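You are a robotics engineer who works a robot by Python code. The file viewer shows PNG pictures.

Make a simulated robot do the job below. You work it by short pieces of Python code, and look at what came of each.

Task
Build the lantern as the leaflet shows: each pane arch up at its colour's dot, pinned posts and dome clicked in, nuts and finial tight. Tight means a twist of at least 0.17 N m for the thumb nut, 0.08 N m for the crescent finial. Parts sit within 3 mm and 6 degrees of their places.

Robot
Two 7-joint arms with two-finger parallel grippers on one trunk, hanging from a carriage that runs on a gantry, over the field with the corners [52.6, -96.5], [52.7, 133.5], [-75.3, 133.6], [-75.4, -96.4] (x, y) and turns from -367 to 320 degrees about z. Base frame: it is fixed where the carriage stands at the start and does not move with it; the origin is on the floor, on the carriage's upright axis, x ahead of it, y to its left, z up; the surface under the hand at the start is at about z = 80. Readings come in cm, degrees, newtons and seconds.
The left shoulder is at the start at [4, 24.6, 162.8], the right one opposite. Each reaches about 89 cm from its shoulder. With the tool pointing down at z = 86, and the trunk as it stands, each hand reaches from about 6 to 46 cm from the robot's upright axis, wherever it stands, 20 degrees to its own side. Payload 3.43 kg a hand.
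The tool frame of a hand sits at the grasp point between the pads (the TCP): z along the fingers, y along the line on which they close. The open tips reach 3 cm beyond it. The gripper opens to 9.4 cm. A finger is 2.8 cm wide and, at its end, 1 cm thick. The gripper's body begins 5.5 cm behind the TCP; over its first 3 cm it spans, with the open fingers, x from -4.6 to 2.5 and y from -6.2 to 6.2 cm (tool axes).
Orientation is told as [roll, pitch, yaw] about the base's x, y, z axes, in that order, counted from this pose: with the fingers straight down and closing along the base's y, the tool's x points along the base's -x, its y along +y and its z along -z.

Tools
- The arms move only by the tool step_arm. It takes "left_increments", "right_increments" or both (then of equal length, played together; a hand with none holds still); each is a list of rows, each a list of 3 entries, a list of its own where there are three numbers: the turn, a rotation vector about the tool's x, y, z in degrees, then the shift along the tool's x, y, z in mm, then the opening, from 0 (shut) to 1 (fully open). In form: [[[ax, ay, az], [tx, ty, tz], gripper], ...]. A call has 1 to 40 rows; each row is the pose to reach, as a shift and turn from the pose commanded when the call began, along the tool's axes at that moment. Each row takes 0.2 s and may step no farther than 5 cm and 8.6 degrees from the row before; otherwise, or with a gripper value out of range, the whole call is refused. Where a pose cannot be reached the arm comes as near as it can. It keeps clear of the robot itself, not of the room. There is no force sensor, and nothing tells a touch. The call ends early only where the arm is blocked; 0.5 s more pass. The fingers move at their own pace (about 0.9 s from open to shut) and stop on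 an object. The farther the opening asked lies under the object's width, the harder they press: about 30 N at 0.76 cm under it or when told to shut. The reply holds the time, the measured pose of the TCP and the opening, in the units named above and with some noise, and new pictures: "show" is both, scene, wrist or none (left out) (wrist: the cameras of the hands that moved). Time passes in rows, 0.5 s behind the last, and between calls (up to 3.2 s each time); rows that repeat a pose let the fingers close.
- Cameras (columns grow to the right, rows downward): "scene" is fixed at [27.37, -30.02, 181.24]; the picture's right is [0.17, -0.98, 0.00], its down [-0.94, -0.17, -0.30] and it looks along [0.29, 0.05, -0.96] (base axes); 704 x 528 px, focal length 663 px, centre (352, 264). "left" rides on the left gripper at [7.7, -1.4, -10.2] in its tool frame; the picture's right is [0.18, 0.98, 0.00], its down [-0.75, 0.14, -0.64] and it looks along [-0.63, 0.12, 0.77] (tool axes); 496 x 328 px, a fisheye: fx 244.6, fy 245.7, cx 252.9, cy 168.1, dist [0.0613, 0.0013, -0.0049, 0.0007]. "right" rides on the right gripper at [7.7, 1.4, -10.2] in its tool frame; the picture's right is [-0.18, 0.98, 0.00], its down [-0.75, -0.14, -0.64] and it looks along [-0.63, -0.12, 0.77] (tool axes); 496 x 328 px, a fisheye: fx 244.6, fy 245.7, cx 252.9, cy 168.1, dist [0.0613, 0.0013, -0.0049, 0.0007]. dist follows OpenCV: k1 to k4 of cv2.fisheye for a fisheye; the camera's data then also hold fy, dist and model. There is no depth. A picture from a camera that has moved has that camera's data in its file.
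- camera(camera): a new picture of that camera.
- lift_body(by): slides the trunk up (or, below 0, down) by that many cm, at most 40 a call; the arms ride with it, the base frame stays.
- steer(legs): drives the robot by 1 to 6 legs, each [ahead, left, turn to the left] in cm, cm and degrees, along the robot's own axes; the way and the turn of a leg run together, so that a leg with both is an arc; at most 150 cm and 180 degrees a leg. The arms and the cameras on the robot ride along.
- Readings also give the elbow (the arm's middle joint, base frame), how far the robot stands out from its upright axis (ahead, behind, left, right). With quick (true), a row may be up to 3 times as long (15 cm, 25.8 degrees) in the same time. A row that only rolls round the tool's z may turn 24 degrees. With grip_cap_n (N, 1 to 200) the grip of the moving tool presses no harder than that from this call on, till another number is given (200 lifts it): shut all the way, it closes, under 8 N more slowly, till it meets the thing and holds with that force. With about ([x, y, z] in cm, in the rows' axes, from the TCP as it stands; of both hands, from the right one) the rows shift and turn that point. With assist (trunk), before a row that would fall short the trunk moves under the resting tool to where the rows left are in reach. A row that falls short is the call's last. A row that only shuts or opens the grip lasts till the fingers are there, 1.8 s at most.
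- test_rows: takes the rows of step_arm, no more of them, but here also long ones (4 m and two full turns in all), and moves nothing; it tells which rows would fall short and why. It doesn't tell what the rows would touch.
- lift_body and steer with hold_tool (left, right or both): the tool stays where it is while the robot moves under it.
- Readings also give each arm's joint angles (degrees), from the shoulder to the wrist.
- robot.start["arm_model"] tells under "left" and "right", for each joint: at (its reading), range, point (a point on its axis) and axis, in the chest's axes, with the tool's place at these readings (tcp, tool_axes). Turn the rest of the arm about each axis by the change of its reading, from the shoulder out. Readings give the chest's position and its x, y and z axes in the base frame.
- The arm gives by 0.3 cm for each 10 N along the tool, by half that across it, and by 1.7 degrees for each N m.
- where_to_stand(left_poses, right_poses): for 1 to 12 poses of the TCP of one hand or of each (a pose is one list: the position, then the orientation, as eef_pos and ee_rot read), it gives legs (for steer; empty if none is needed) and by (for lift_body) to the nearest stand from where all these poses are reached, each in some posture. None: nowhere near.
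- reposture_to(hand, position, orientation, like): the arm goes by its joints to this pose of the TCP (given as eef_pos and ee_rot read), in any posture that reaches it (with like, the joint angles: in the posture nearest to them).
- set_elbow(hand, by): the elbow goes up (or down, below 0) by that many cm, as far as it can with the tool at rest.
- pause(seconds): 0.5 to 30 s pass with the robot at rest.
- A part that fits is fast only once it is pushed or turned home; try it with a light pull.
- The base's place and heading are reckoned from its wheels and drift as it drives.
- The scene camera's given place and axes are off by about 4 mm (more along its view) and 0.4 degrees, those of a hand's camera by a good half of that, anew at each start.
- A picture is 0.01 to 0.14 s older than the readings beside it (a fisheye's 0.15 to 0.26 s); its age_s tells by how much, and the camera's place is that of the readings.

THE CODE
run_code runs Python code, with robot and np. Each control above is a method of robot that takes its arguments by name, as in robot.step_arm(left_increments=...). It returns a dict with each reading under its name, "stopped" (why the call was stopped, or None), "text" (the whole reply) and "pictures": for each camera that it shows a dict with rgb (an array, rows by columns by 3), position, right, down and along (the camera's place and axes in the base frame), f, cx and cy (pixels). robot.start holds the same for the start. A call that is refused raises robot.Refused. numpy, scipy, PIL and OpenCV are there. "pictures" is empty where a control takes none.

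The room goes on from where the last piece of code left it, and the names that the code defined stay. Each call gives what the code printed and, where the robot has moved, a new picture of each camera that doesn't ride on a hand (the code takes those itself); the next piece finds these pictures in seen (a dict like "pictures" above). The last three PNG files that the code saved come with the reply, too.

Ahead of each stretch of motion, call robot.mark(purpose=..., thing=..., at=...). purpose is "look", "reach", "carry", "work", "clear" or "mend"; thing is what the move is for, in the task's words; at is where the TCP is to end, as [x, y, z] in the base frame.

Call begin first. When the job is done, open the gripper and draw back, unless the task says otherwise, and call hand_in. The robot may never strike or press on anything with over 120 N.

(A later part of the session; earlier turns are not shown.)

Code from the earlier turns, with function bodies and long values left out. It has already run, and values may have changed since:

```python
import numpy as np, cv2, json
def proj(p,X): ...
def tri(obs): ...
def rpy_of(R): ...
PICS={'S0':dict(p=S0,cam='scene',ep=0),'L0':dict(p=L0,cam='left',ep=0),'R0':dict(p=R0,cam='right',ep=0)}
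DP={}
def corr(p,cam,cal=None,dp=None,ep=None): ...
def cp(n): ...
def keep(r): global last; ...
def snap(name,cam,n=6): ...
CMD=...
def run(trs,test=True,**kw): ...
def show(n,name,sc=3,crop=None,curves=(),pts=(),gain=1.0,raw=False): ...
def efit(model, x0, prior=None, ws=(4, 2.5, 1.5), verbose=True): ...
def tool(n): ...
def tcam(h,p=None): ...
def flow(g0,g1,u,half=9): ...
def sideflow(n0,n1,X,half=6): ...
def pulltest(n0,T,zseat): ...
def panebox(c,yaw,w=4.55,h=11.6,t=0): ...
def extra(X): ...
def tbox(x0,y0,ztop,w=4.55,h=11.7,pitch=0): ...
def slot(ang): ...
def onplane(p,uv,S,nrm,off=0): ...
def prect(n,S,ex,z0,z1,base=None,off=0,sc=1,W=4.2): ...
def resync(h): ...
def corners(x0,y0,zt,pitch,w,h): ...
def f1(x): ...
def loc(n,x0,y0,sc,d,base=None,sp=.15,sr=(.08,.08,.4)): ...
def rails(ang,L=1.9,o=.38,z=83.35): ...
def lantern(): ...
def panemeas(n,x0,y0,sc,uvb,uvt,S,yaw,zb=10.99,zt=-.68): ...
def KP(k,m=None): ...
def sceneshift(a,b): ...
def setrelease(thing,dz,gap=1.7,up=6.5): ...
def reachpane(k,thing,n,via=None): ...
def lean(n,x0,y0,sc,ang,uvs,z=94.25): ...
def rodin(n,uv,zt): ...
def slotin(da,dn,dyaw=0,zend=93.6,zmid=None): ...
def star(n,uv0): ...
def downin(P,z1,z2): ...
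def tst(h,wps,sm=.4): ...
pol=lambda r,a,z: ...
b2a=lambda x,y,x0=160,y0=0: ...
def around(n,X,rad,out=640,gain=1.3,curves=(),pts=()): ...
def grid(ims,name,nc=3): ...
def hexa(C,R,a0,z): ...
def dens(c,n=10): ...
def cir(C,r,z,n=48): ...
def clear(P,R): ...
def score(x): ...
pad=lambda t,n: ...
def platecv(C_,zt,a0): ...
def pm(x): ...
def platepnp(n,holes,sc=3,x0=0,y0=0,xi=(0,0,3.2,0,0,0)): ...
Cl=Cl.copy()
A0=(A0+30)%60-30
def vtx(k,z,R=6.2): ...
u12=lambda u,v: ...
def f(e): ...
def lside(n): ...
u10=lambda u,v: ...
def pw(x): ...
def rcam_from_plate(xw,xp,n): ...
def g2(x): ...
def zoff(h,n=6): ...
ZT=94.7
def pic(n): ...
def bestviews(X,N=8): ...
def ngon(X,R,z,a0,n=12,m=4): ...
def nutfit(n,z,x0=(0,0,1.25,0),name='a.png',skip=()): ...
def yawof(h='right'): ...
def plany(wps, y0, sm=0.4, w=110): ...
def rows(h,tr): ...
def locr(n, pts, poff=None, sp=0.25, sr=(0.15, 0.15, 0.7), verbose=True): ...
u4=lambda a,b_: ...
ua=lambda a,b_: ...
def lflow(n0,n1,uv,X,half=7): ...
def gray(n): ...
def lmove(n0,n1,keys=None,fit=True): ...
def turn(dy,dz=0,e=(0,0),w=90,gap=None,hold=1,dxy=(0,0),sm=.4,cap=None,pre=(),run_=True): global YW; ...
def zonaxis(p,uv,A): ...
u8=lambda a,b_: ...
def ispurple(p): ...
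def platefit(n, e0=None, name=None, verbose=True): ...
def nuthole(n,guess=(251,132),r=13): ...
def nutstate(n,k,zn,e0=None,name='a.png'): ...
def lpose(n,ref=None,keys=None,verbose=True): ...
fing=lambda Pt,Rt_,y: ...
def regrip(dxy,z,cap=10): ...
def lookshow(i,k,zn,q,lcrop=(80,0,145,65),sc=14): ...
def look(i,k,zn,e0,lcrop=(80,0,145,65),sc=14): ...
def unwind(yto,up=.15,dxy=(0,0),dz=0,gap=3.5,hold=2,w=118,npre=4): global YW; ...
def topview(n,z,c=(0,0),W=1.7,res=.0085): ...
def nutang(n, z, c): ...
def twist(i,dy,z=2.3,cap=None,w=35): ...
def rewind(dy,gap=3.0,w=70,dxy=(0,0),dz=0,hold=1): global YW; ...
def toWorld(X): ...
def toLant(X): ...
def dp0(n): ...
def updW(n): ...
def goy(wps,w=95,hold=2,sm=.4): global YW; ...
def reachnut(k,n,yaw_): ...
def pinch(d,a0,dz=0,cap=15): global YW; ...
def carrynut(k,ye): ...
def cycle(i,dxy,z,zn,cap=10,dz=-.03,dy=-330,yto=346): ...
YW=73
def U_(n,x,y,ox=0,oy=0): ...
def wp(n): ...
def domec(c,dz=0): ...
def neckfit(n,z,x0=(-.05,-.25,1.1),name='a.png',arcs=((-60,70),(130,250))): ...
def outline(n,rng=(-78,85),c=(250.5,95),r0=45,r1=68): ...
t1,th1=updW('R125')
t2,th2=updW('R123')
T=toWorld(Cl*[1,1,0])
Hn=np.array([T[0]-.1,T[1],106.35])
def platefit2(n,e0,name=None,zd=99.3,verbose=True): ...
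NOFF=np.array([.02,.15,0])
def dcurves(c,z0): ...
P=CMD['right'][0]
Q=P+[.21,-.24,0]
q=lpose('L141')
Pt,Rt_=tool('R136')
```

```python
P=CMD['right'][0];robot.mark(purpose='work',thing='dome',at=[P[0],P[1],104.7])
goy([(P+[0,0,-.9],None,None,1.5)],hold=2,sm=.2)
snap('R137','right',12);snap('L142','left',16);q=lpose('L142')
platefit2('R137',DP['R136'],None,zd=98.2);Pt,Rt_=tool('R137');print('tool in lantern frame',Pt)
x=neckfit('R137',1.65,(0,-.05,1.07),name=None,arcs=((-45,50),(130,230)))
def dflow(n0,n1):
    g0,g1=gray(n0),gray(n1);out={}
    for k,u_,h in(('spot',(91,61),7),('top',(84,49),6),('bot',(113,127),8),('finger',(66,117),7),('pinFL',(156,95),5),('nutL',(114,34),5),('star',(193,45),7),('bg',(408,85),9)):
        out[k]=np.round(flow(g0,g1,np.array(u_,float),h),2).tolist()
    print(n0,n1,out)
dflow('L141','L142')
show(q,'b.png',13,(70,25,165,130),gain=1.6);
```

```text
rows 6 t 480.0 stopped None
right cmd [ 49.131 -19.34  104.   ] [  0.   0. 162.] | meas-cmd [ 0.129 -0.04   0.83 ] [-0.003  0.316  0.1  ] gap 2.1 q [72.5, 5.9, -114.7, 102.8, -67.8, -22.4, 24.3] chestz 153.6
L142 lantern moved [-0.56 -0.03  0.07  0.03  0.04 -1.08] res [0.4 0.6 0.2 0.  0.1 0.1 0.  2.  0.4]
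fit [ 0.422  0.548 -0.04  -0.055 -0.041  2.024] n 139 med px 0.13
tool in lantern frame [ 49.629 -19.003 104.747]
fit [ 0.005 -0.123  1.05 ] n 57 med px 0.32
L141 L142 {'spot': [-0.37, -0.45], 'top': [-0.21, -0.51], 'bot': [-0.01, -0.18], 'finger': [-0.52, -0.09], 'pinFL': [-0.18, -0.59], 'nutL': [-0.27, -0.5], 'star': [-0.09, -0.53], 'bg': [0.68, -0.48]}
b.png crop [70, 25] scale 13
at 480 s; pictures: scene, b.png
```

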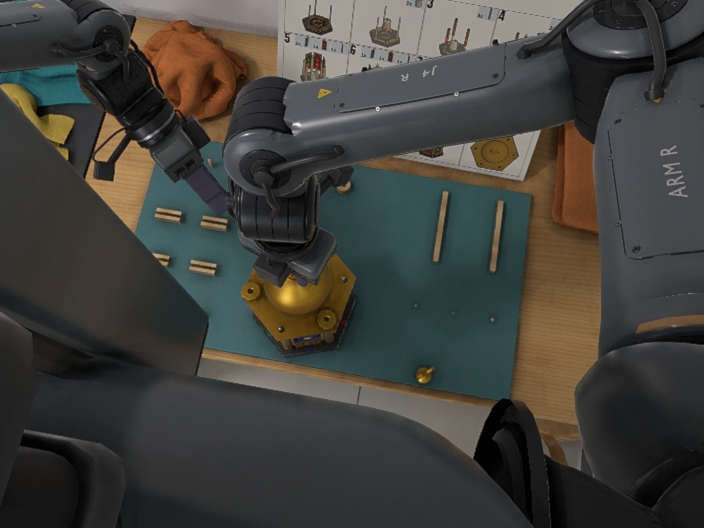

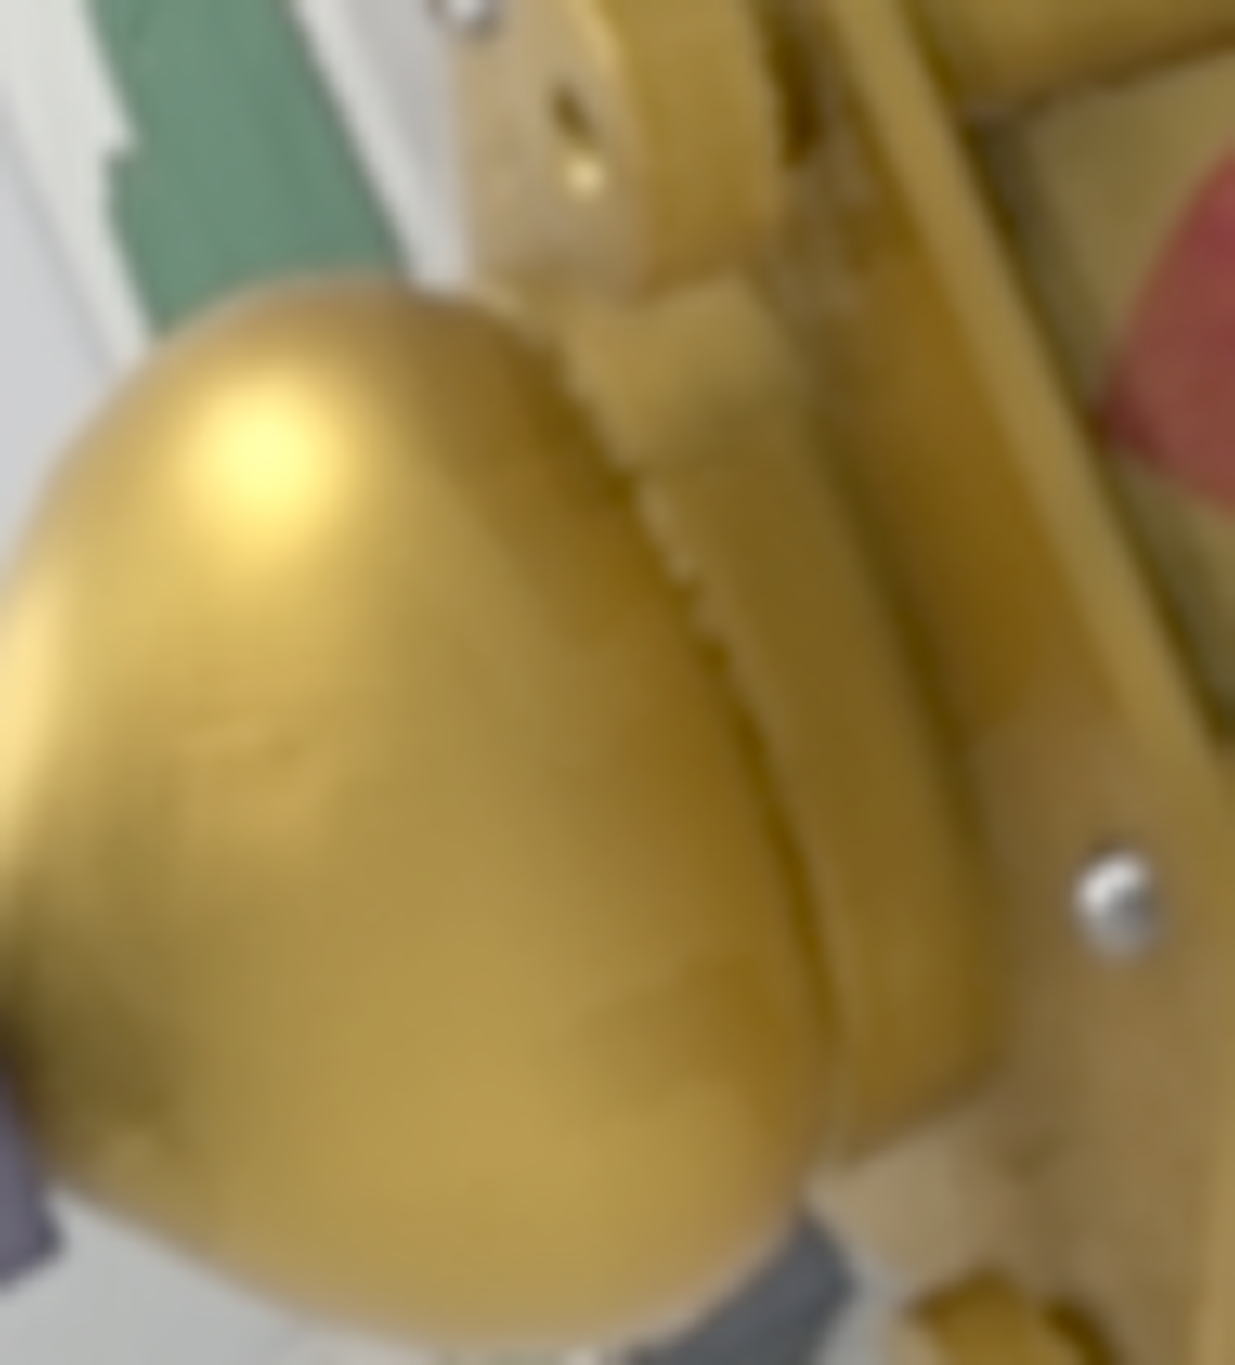

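```python
P=CMD['right'][0]
goy([((P[0],P[1],105.33),None,None,2.)],hold=2,sm=.2)
snap('R138','right',12);snap('L143','left',16);q=lpose('L143')
platefit2('R138',DP['R137'],None,zd=98.2);Pt,Rt_=tool('R138');print('tool in lantern frame',Pt)
x=neckfit('R138',1.65,(0,-.05,1.07),name=None,arcs=((-45,50),(130,230)))
dflow('L141','L143')
show(q,'b.png',13,(70,25,165,130),gain=1.6);
```

```text
rows 7 t 481.5 stopped None
right cmd [ 49.131 -19.34  105.33 ] [  0.   0. 162.] | meas-cmd [ 0.119 -0.04  -0.49 ] [0.062 0.19  0.1  ] gap 2.1 q [72.6, 6.1, -114.6, 103.0, -67.8, -22.5, 24.3] chestz 153.57
L143 lantern moved [-0.49 -0.11  0.01  0.02  0.04 -1.14] res [0.4 0.5 0.2 0.1 0.2 0.1 0.  0.3 0.5]
fit [ 0.427  0.545 -0.039 -0.069 -0.036  2.03 ] n 142 med px 0.16
tool in lantern frame [ 49.623 -19.011 104.753]
fit [ 0.002 -0.112  1.051] n 57 med px 0.31
L141 L143 {'spot': [0.42, 0.34], 'top': [0.22, 0.31], 'bot': [0.06, 0.05], 'finger': [0.65, -0.01], 'pinFL': [0.62, 0.26], 'nutL': [0.56, 0.29], 'star': [0.4, 0.31], 'bg': [-0.15, 0.41]}
b.png crop [70, 25] scale 13
at 482 s; pictures: scene, b.png
```

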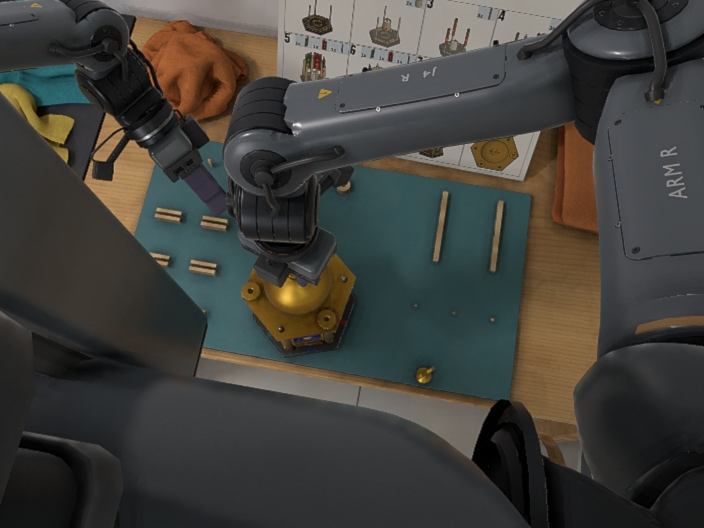

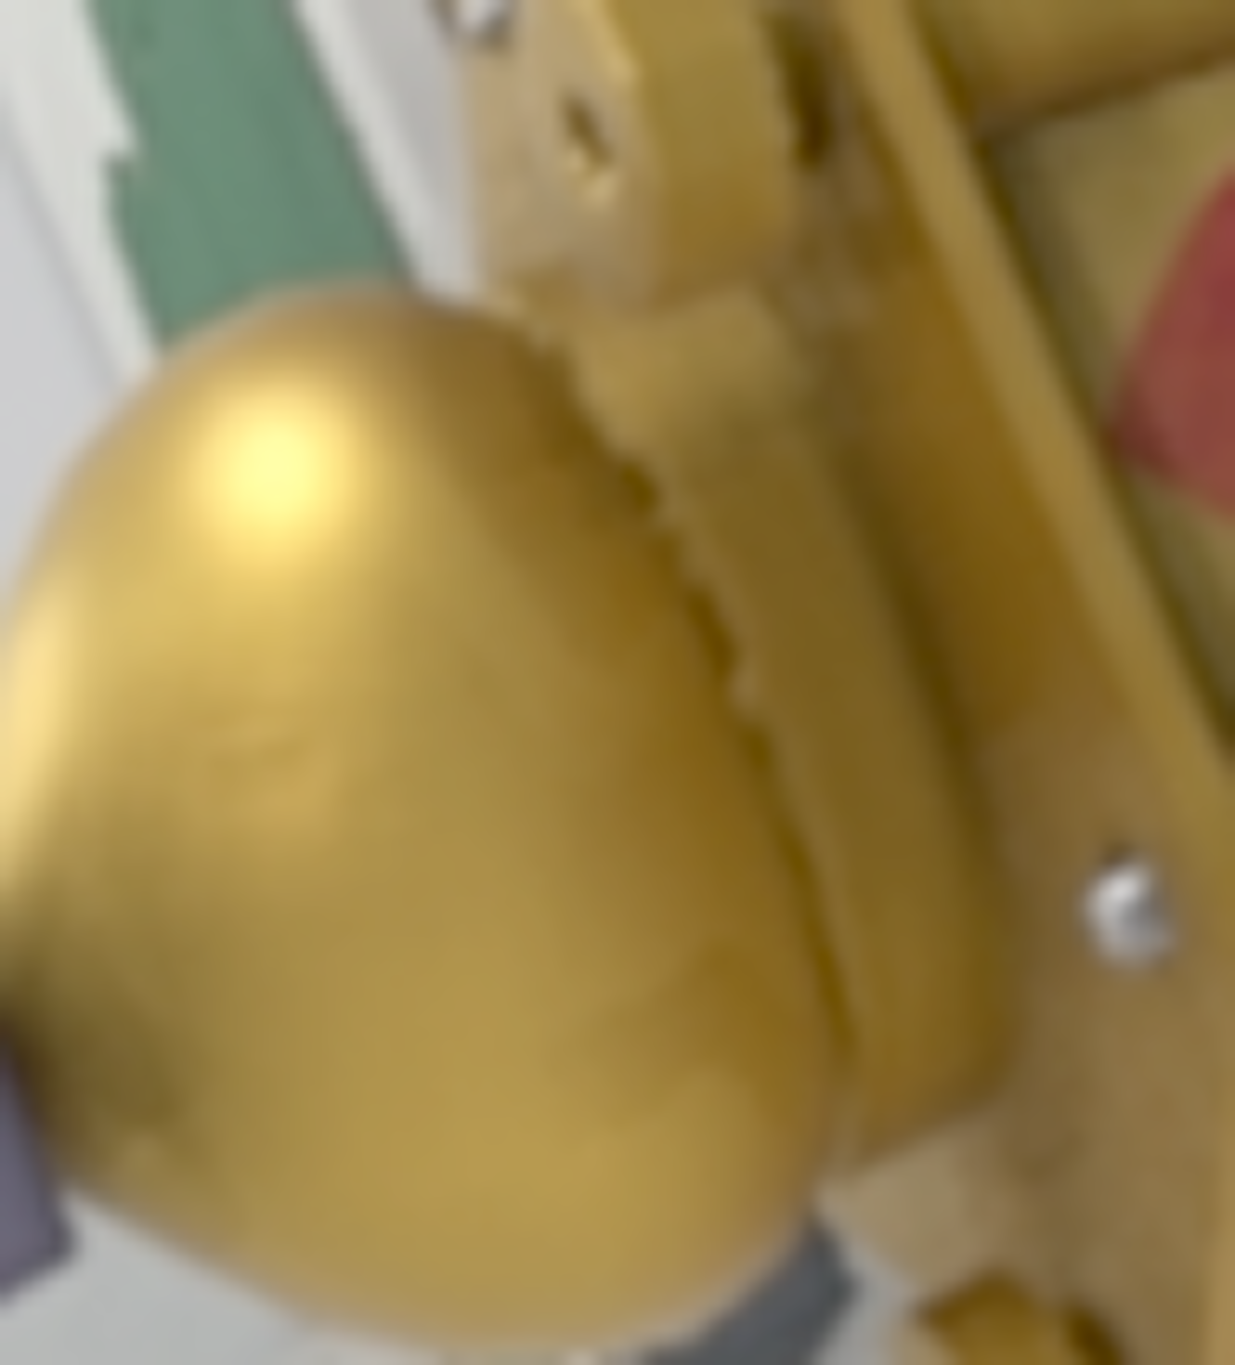

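```python
P=CMD['right'][0]
goy([((P[0],P[1],105.53),None,None,1.)],hold=2,sm=.2)
snap('R139','right',12);snap('L144','left',16);q=lpose('L144')
platefit2('R139',DP['R138'],None,zd=98.2);Pt,Rt_=tool('R139');print('tool in lantern frame',Pt)
x=neckfit('R139',1.65,(0,-.05,1.07),name=None,arcs=((-45,50),(130,230)))
dflow('L143','L144')
show(q,'b.png',13,(70,25,165,130),gain=1.6);
```

```text
rows 4 t 482.4 stopped None
right cmd [ 49.131 -19.34  105.53 ] [  0.   0. 162.] | meas-cmd [ 0.159  0.06  -0.18 ] [-0.095  0.031  0.   ] gap 2.1 q [73.0, 6.2, -114.2, 103.9, -68.5, -22.5, 25.2] chestz 153.59
L144 lantern moved [-0.53 -0.08  0.04  0.03  0.03 -1.17] res [0.4 1.  0.1 0.1 0.2 0.1 0.  0.6 0.6]
fit [ 0.466  0.466 -0.021 -0.069  0.036  1.879] n 146 med px 0.19
tool in lantern frame [ 49.658 -19.038 105.315]
fit [ 0.003 -0.117  1.05 ] n 57 med px 0.29
L143 L144 {'spot': [-4.87, 2.25], 'top': [0.38, 0.52], 'bot': [0.1, 0.8], 'finger': [-4.73, 2.87], 'pinFL': [-0.45, -0.34], 'nutL': [-0.43, -0.35], 'star': [-0.26, -0.35], 'bg': [0.03, -0.45]}
b.png crop [70, 25] scale 13
at 482 s; pictures: scene, b.png
```

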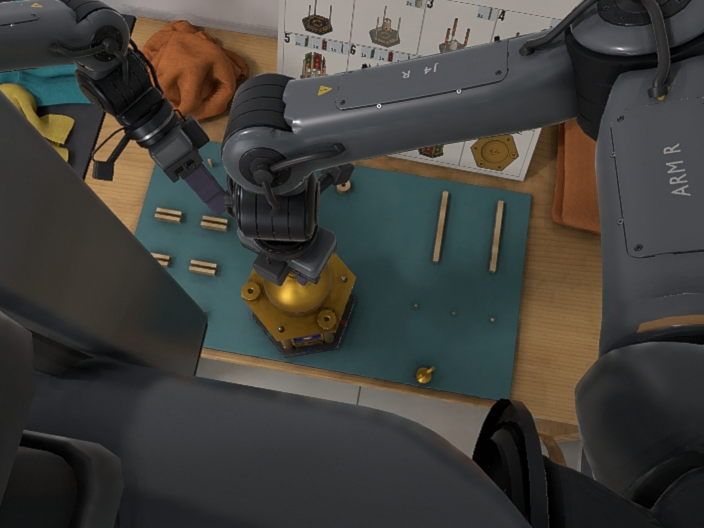

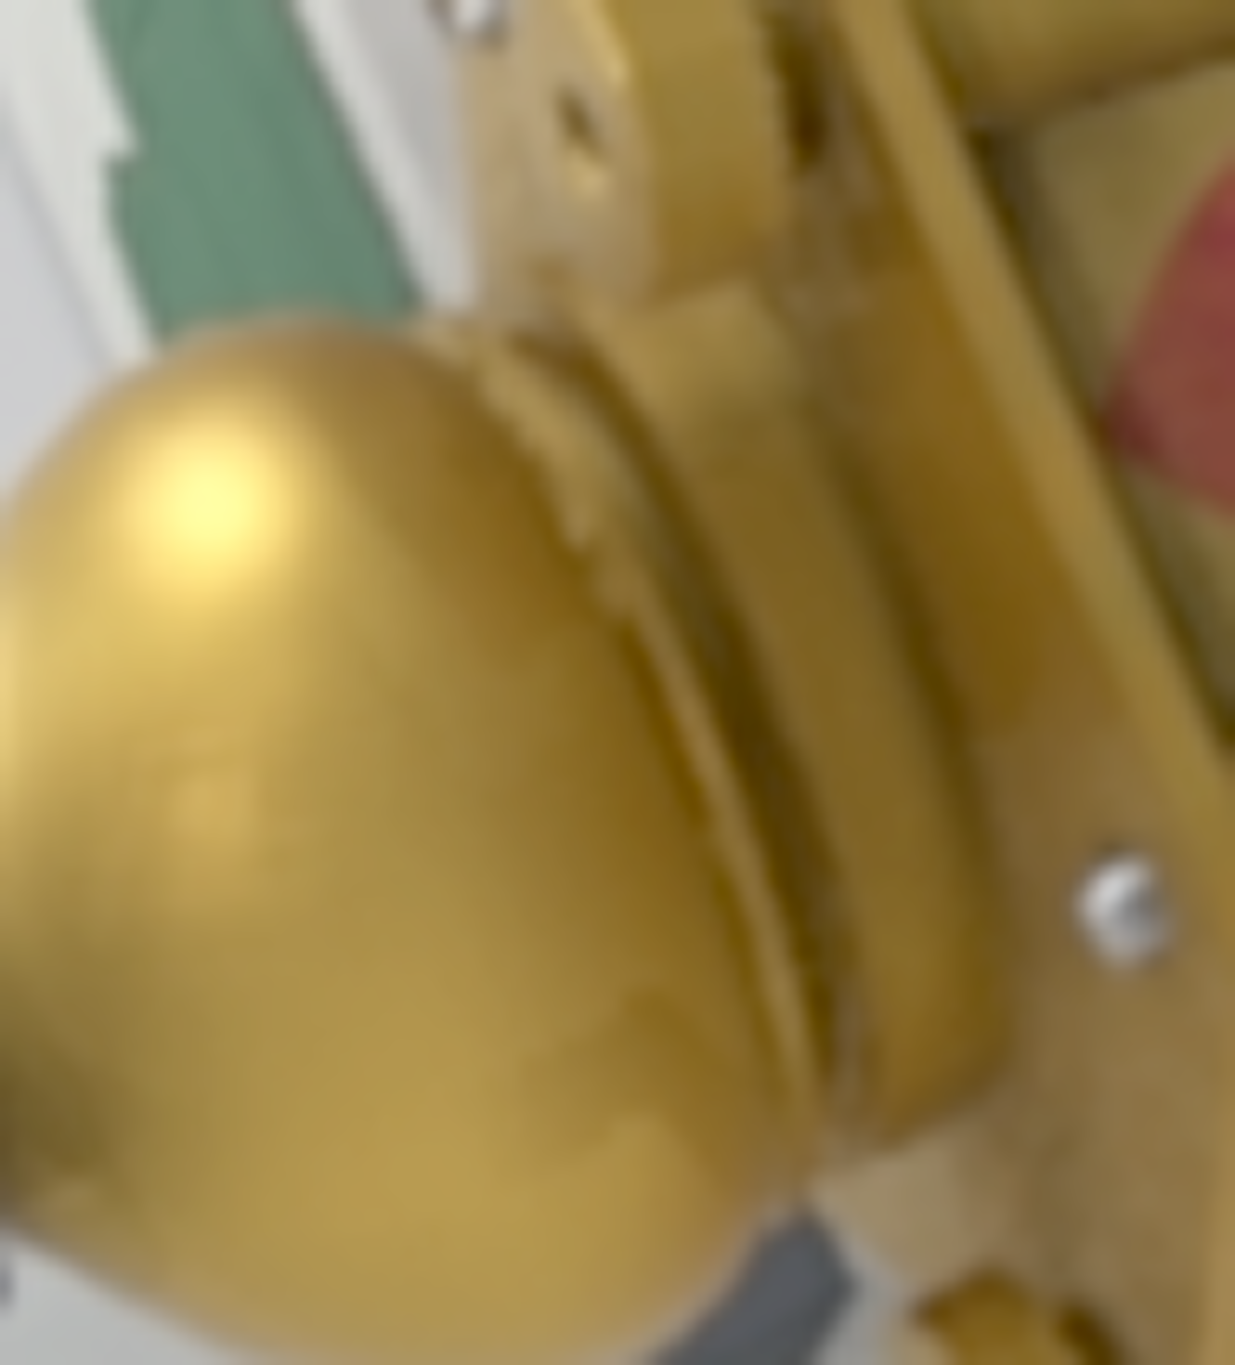

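```python
P=CMD['right'][0];robot.mark(purpose='mend',thing='dome',at=[P[0],P[1],104.7])
goy([((P[0],P[1],106.5),None,None,2.5),((P[0],P[1],106.5),None,None,1,.2),((P[0],P[1],104.05),None,None,1.8)],hold=2,sm=.2)
snap('R140','right',12);snap('L145','left',16);q=lpose('L145')
platefit2('R140',DP['R137'],None,zd=98.2);Pt,Rt_=tool('R140');print('tool in lantern frame',Pt)
x=neckfit('R140',1.65,(0,-.05,1.07),name=None,arcs=((-45,50),(130,230)))
dflow('L142','L145')
show(q,'b.png',13,(70,25,165,130),gain=1.6);
```

```text
rows 13 t 485.1 stopped None
right cmd [ 49.131 -19.34  104.05 ] [  0.   0. 162.] | meas-cmd [ 0.189 -0.03   0.73 ] [-0.129  0.252  0.1  ] gap 2.1 q [72.3, 6.0, -114.4, 102.8, -68.1, -22.6, 24.3] chestz 153.6
L145 lantern moved [-0.54  0.04  0.11  0.07  0.11 -1.29] res [0.4 0.6 0.2 0.1 0.2 0.1 0.1 2.6 0.3]
fit [ 0.566  0.468 -0.12  -0.132 -0.06   1.848] n 131 med px 0.14
tool in lantern frame [ 49.595 -18.998 104.736]
fit [ 0.002 -0.122  1.051] n 56 med px 0.28
L142 L145 {'spot': [0.09, 0.24], 'top': [0.13, 0.12], 'bot': [0.07, 0.12], 'finger': [0.08, 0.18], 'pinFL': [-0.03, 0.67], 'nutL': [0.1, 0.13], 'star': [0.14, 0.19], 'bg': [0.21, 0.15]}
b.png crop [70, 25] scale 13
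at 485 s; pictures: scene, b.png
```

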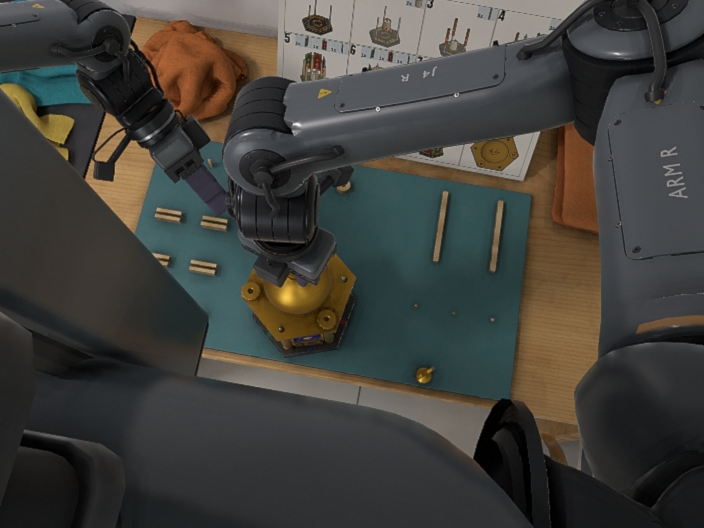

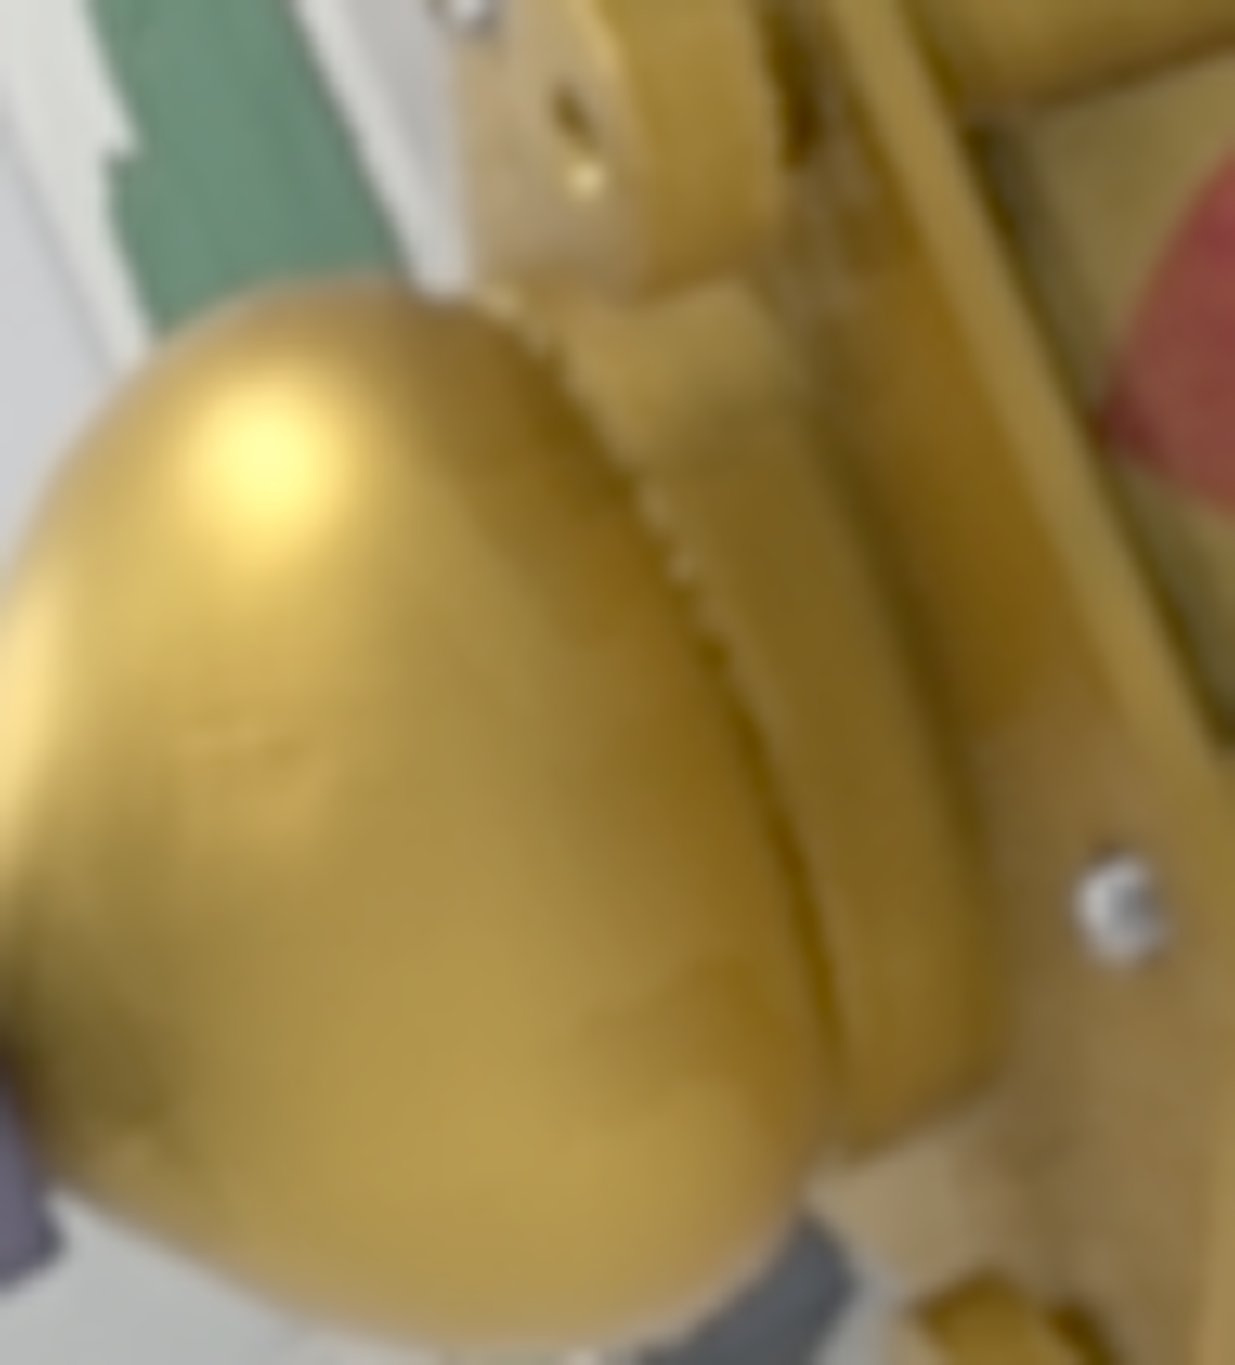

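```python
P=CMD['right'][0];robot.mark(purpose='work',thing='dome',at=[P[0],P[1],104.8])
goy([((P[0],P[1],105.26),None,None,1.8)],hold=2,sm=.2)
snap('R141','right',12);snap('L146','left',16);q=lpose('L146')
platefit2('R141',DP['R140'],None,zd=98.2);Pt,Rt_=tool('R141');print('tool in lantern frame',Pt)
x=neckfit('R141',1.65,(0,-.05,1.07),name=None,arcs=((-45,50),(130,230)))
dflow('L143','L146')
```

```text
rows 7 t 486.8 stopped None
right cmd [ 49.131 -19.34  105.26 ] [  0.   0. 162.] | meas-cmd [ 0.169  0.1   -0.02 ] [-0.064  0.126  0.   ] gap 2.1 q [72.7, 6.2, -114.0, 103.4, -68.6, -22.6, 24.8] chestz 153.6
L146 lantern moved [-0.59 -0.08 -0.02  0.    0.08 -1.22] res [0.6 0.7 0.2 0.1 0.2 0.1 0.1 2.5 0.2]
fit [ 0.382  0.469 -0.082 -0.013 -0.033  1.807] n 151 med px 0.18
tool in lantern frame [ 49.67  -19.009 105.161]
fit [-0.003 -0.105  1.052] n 57 med px 0.31
L143 L146 {'spot': [-3.58, 1.21], 'top': [-0.04, -0.36], 'bot': [0.05, 0.47], 'finger': [-3.69, 2.04], 'pinFL': [0.09, -1.11], 'nutL': [-0.09, -1.18], 'star': [0.0, -0.96], 'bg': [0.17, -1.36]}
at 487 s; pictures: scene
```

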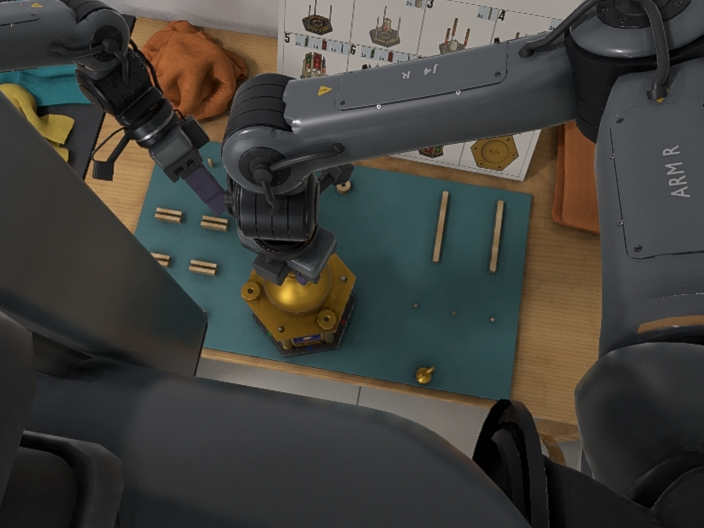

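```python
P=CMD['right'][0];robot.mark(purpose='mend',thing='dome',at=[P[0],P[1],104.7])
goy([((P[0],P[1],106.6),None,None,2.5),((P[0],P[1],106.6),None,None,1,.2),((P[0],P[1],104.0),None,None,1.8),((P[0],P[1],104.0),None,None,1,.5),((P[0],P[1],104.8),None,None,1.5)],hold=1,sm=.2)
snap('R142','right',12);snap('L147','left',16);q=lpose('L147')
platefit2('R142',DP['R140'],None,zd=98.2);Pt,Rt_=tool('R142');print('tool in lantern frame',Pt)
x=neckfit('R142',1.65,(0,-.05,1.07),name=None,arcs=((-45,50),(130,230)))
dflow('L141','L147')
```

```text
rows 19 t 490.6 stopped None
right cmd [ 49.131 -19.34  104.8  ] [  0.   0. 162.] | meas-cmd [0.169 0.01  0.13 ] [-0.002  0.316  0.   ] gap 2.1 q [72.0, 6.4, -114.1, 102.9, -68.3, -22.8, 24.0] chestz 153.57
L147 lantern moved [-0.51 -0.11  0.04  0.04  0.07 -1.23] res [0.5 0.7 0.2 0.1 0.2 0.1 0.1 0.3 0.2]
fit [ 0.534  0.572  0.017 -0.142  0.011  1.907] n 148 med px 0.17
tool in lantern frame [ 49.625 -19.013 104.754]
fit [ 0.003 -0.12   1.05 ] n 58 med px 0.30
L141 L147 {'spot': [0.11, 0.33], 'top': [0.07, 0.18], 'bot': [-0.12, 0.11], 'finger': [0.36, 0.1], 'pinFL': [0.24, 0.41], 'nutL': [0.15, 0.43], 'star': [0.08, 0.26], 'bg': [-0.32, 0.28]}
at 491 s; pictures: scene
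```

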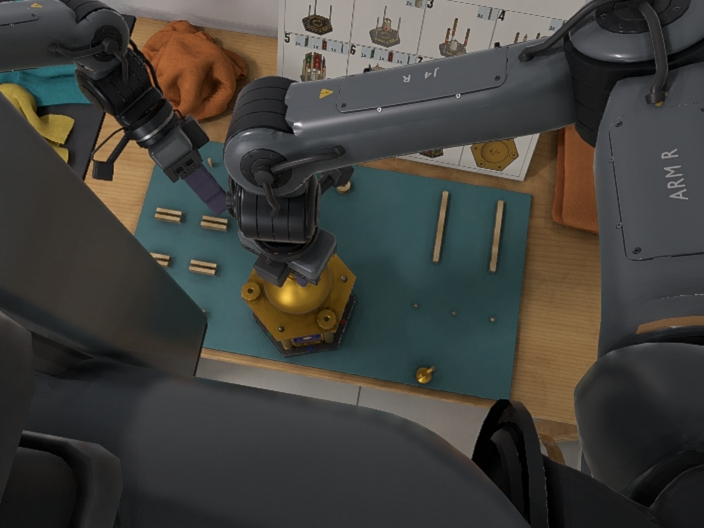

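```python
P,R,g=CMD['right'];robot.mark(purpose='work',thing='dome',at=[P[0],P[1],105.6])
run({'right':[(P+[0,0,.05*i],R,0.0) for i in(1,2,3)]},test=False,grip_cap_n=2)
snap('R143','right',12);platefit2('R143',DP['R142'],None,zd=98.2);Pt,Rt_=tool('R143');print('tool in lantern frame',Pt)
print(last['text'])
```

```text
rows 3 t 491.3 stopped None
right cmd [ 49.131 -19.34  104.95 ] [  0.   0. 162.] | meas-cmd [ 0.169 -0.    -0.02 ] [ 0.157  0.159 -0.   ] gap 2.13 q [72.0, 6.5, -114.1, 103.1, -68.1, -23.0, 23.9] chestz 153.58
fit [ 0.423  0.546 -0.034 -0.135 -0.006  1.84 ] n 150 med px 0.16
tool in lantern frame [ 49.64  -19.017 104.753]
time_s: 491.3
left_eef_pos: [60.14, -4.52, 96.06]
left_ee_rot: [-42.8, -10.5, -44.0]
left_finger_gap: 1.7
left_joint angles: [55.2, 29.1, -100.2, 59.3, -54.7, 31.2, 69.7]
left_elbow: [49.64, 19.14, 134.94]
right_eef_pos: [49.3, -19.34, 104.93]
right_ee_rot: [-0.1, -0.2, 162.0]
right_finger_gap: 2.13
right_joint angles: [72.0, 6.5, -114.1, 103.1, -68.1, -23.0, 23.9]
right_elbow: [56.64, -45.22, 141.7]
right joints allow a turn about the tool's z of: [150.0, -210.0]
trunk travel left (down, up): [-68.8, 9.3]
robot x, y, heading: [20.26, -19.55, 0.2]
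stands out: [54.0, 9.4, 45.9, 32.5]
chest position: [20.4, -19.54, 153.58]
chest axes: [[1.0, 0.003, -0.0003], [-0.003, 1.0, 0.0002], [0.0003, -0.0002, 1.0]]
at 491 s; pictures: scene
```

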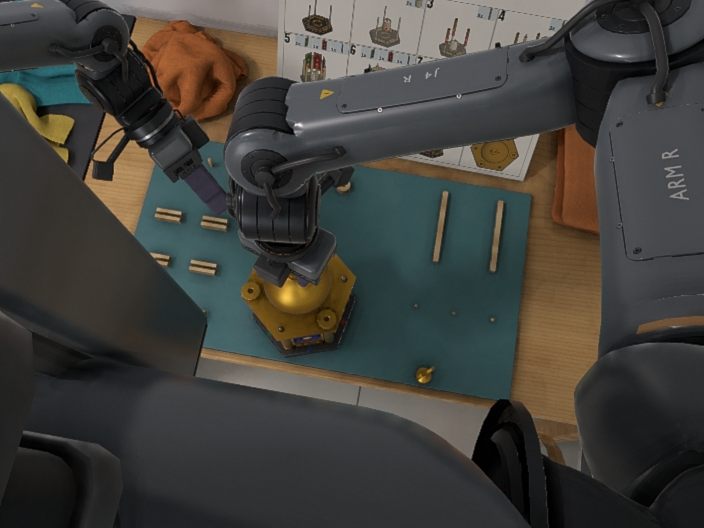

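```python
P,R,g=CMD['right']
goy([((P[0],P[1],105.75),None,None,.8)],hold=2,sm=.2)
snap('R144','right',12);snap('L148','left',16);q=lpose('L148')
platefit2('R144',DP['R143'],None,zd=98.2);Pt,Rt_=tool('R144');print('tool in lantern frame',Pt)
x=neckfit('R144',1.65+Pt[2]-104.75,(0,-.05,1.07),name='a.png',arcs=((-45,50),(130,230)))
dflow('L147','L148')
show(q,'b.png',8,(20,25,165,150),gain=1.6);
```

```text
rows 8 t 493.0 stopped None
right cmd [ 49.131 -19.34  105.75 ] [  0.   0. 162.] | meas-cmd [ 0.349 -0.04  -0.22 ] [ 0.157  0.159 -0.   ] gap 2.18 q [72.6, 6.7, -113.4, 103.9, -69.0, -22.6, 24.7] chestz 153.59
L148 lantern moved [-0.51 -0.08  0.03  0.04  0.04 -1.17] res [0.5 0.7 0.1 0.  0.2 0.1 0.  0.5 0.5]
fit [ 0.553  0.468 -0.017 -0.16  -0.015  1.801] n 138 med px 0.17
tool in lantern frame [ 49.717 -19.036 105.451]
fit [-0.111 -0.125  1.027] n 48 med px 0.30
a.png crop [190, 85] scale 10
L147 L148 {'spot': [0.14, -0.27], 'top': [0.03, -0.06], 'bot': [0.17, -0.17], 'finger': [-0.36, -0.53], 'pinFL': [0.09, -0.28], 'nutL': [0.21, -0.46], 'star': [0.22, -0.2], 'bg': [0.23, -0.34]}
b.png crop [20, 25] scale 8
at 493 s; pictures: scene, a.png, b.png
```

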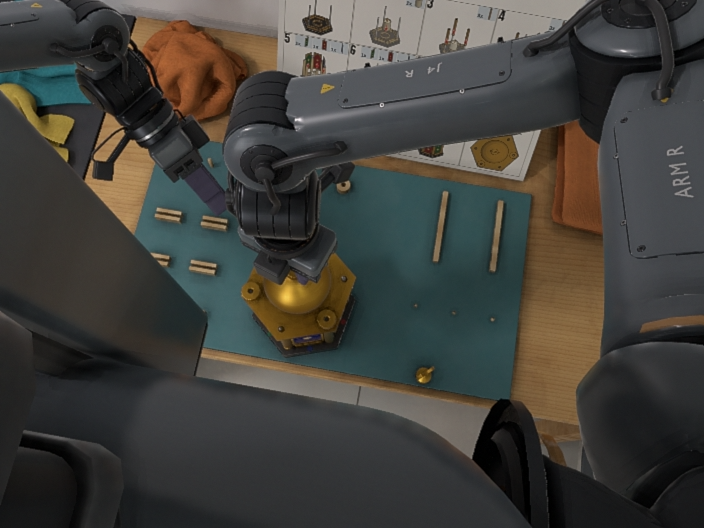

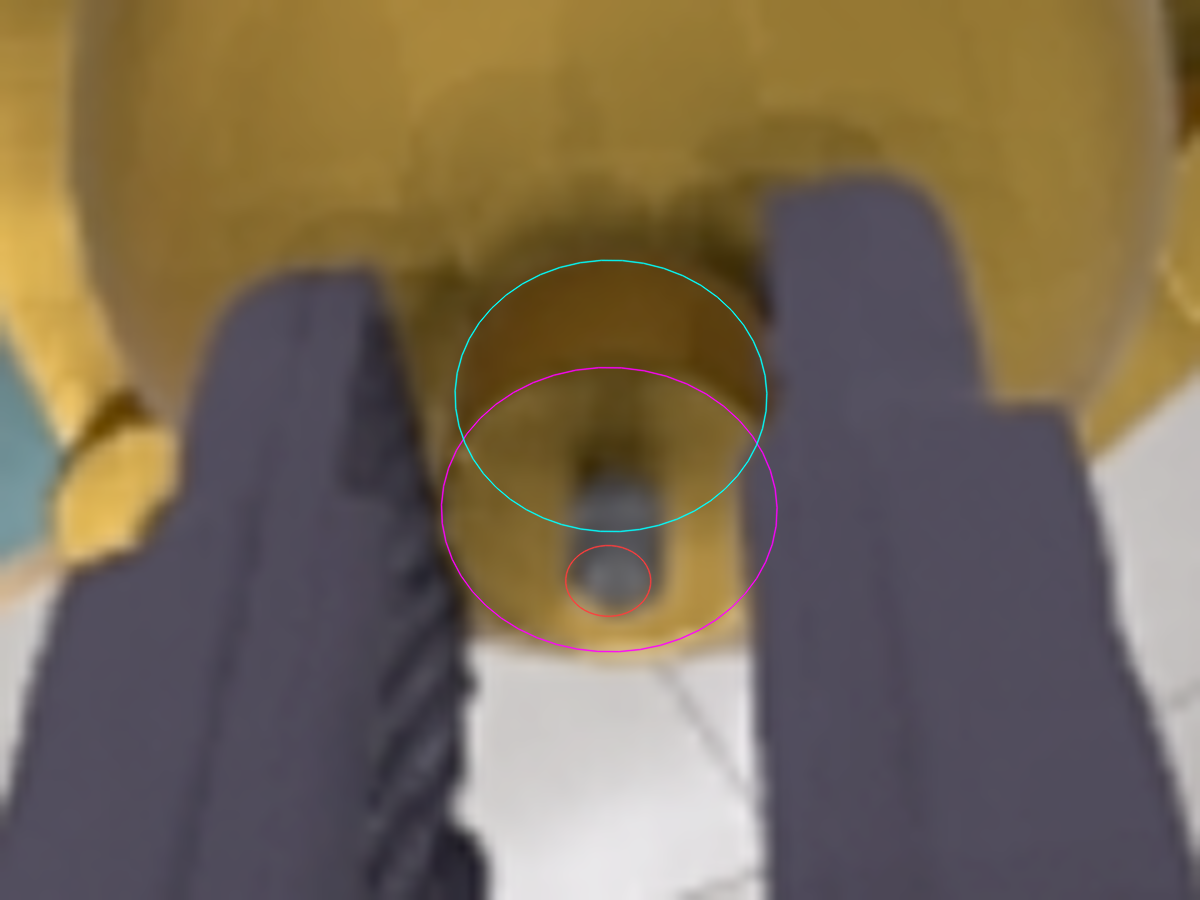

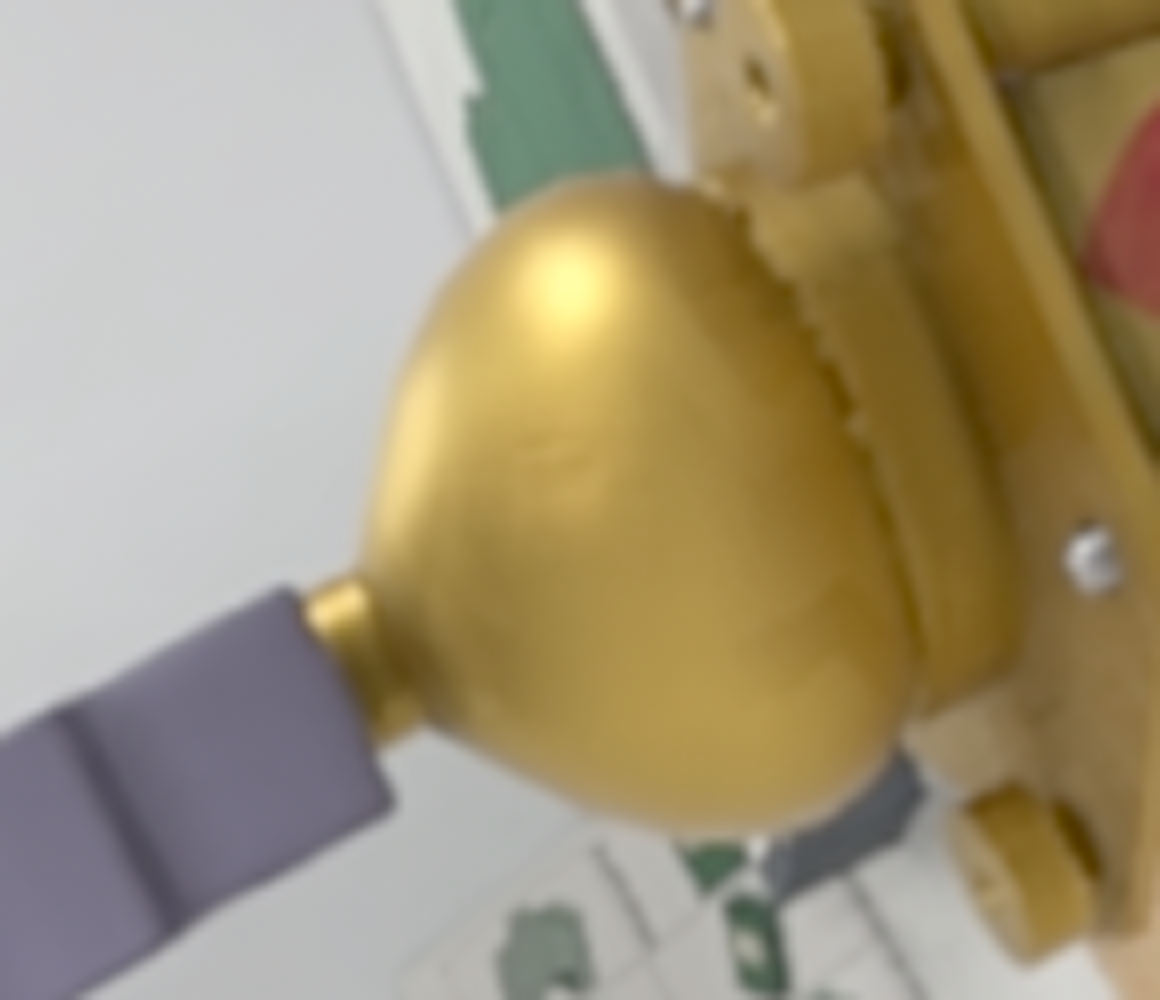

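```python
def wp(n):
    k=int(n[1:]);return corr(PICS[n]['p'],PICS[n]['cam']) if (n[0]=='R' and k>60) else pic(n)
FV={'L12':([39,0],6,0,0),'R6':([0,71],7,480,0),'L59':([326,106],7,960,0),'R5':([41,46],8,1440,0),'R75':([14,8],9,0,480),'R116':([108,79],8,480,480),'R125':([330,91],8,960,480),'R106':([411,33],8,1440,480)}
def FU(n,x,y):
    c,s,ox,oy=FV[n];return np.array([(x-ox+.5)/s-.5+c[0],(y-oy+.5)/s-.5+c[1]])
hA={'L12':(208,180),'R6':(578,275),'L59':(1192,348),'R5':(1627,245),'R75':(188,715),'R116':(688,725),'R125':(1186,818),'R106':(1722,832)}
hB={'L12':(158,280),'R6':(632,382),'L59':(1297,226),'R5':(1650,360),'R75':(172,826),'R116':(712,822),'R125':(1300,730),'R106':(1748,660)}
kt={'L12':(312,170),'R6':(742,208),'L59':(1176,192),'R5':(1755,210),'R75':(330,698),'R116':(772,675),'R125':(1165,678),'R106':(1618,698)}
for h in(hA,hB,kt): print(tri([(wp(n),FU(n,*u)) for n,u in h.items()]))
HA=tri([(wp(n),FU(n,*u)) for n,u in hA.items()])[0];HB=tri([(wp(n),FU(n,*u)) for n,u in hB.items()])[0];KT=tri([(wp(n),FU(n,*u)) for n,u in kt.items()])[0]
v=HB-HA;print('plane',np.degrees(np.arctan2(v[1],v[0])),np.linalg.norm(v),HA-KT,HB-KT)
show(wp('R66'),'a.png',9,(300,60,420,180),[cir(KT,1.15,KT[2]),(cir(KT,1.15,80.75),1)],pts=[HA,HB],gain=1.4);
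```

```text
(array([ 41.53 , -38.034,  85.315]), [[2.7, -1.1], [0.2, -0.8], [0.5, 1.0], [-0.3, -0.2], [1.0, 0.8], [0.6, 0.5], [1.2, 0.8], [0.7, -0.3]])
(array([ 43.102, -39.847,  84.29 ]), [[2.5, -1.5], [1.0, -1.0], [0.8, 2.1], [0.1, -0.0], [1.3, 1.1], [-0.0, 0.8], [1.6, 0.7], [0.2, 0.0]])
(array([ 42.137, -38.808,  81.689]), [[1.9, -0.6], [0.7, -1.0], [-0.3, 1.0], [-0.3, 0.2], [1.1, 1.0], [-0.2, 0.6], [1.3, 1.5], [0.1, -0.6]])
plane -49.06431620126747 2.60977008221909 [-0.607  0.774  3.626] [ 0.965 -1.039  2.601]
a.png crop [300, 60] scale 9
at 493 s; pictures: a.png
```

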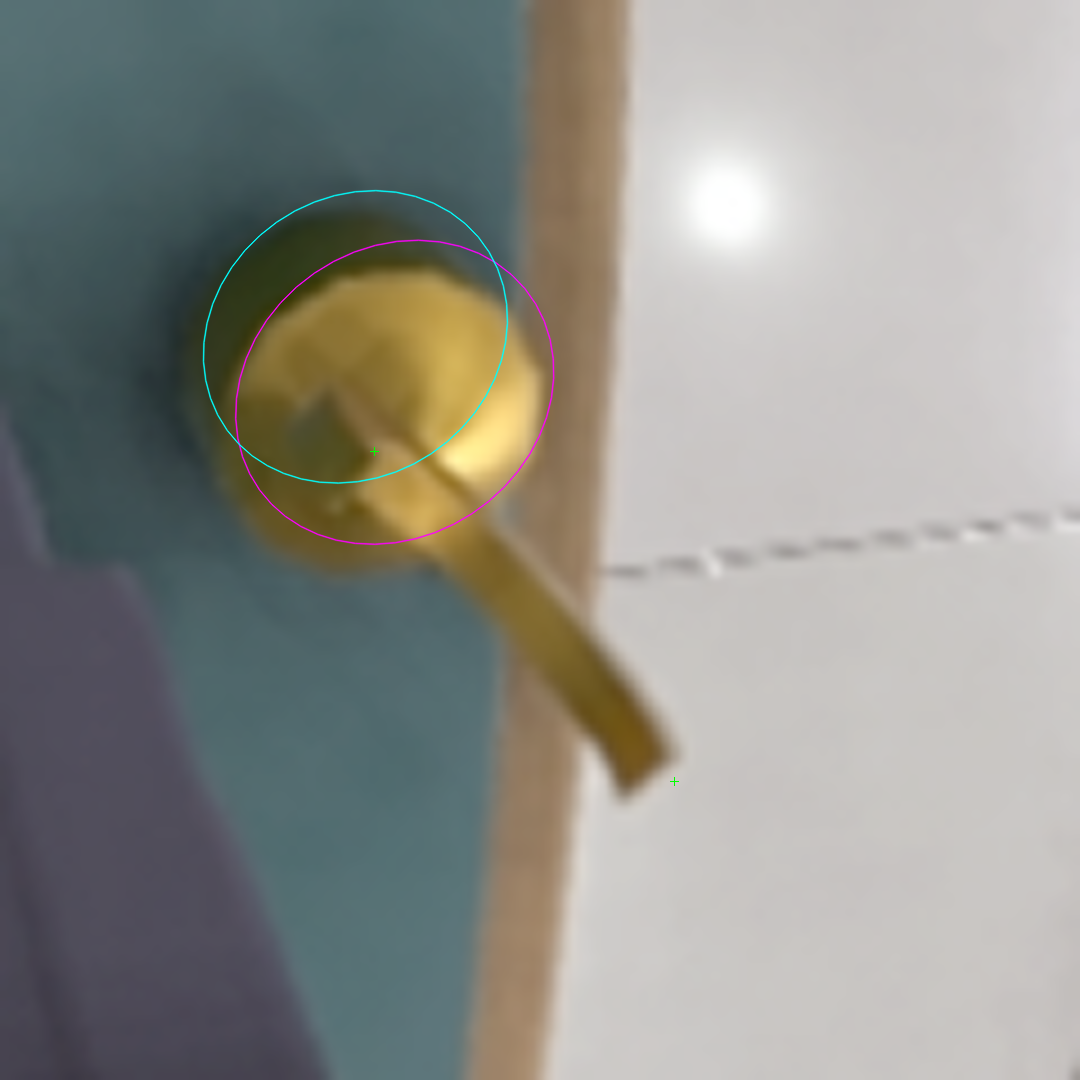

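```python
P,R,g=CMD['right'];G=np.array([42.2-.15,-38.87,84.4])
robot.mark(purpose='reach',thing='crescent finial',at=G.tolist())
pre=[(P,R,3.2)]*3;old=CMD['right'];CMD['right']=list(pre[-1])
tr=plany([((P[0],P[1],107.6),YW+2,3.4,5),((46.8,-27.5,107.5),YW+45,4.2,14),((43,-37.3,99.5),265,None,16),((G[0],G[1],91),308,None,14),((G[0],G[1],88.5),311,None,9),(G,None,None,5)],YW,w=85);CMD['right']=old
run({'right':pre+tr+[tr[-1]]*2},quick=True,grip_cap_n=15);YW=311
snap('R145','right',12);snap('L149','left',16);snap('S85','scene',8)
Pt,Rt_=tool('R145');print(Pt)
show(cp('R145'),'a.png',9,(170,40,330,200),[cir(KT,1.2,81.75),(cir(KT,1.2,80.75),1)],pts=[HA,HB],gain=1.3);
q=lpose('L149');show(q,'b.png',12,(0,70,100,170),[cir(Cl,1.1,103.17),(cir(Cl,.25,103.87),1)],gain=1.3);
```

```text
rows 25 t 498.6 stopped None
right cmd [ 42.05 -38.87  84.4 ] [  0.   0. -49.] | meas-cmd [ 0.13 -0.1  -0.3 ] [-0.01  -0.141 -0.3  ] gap 4.18 q [52.8, 26.9, -134.7, 89.4, -26.0, -32.4, -163.4] chestz 153.6
[ 42.18  -38.968  84.156]
a.png crop [170, 40] scale 9
L149 lantern moved [-0.51 -0.06  0.06  0.06  0.03 -1.15] res [0.4 0.6 0.2 0.  0.2 0.1 0.  0.5 0.4]
b.png crop [0, 70] scale 12
at 499 s; pictures: scene, a.png, b.png
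```

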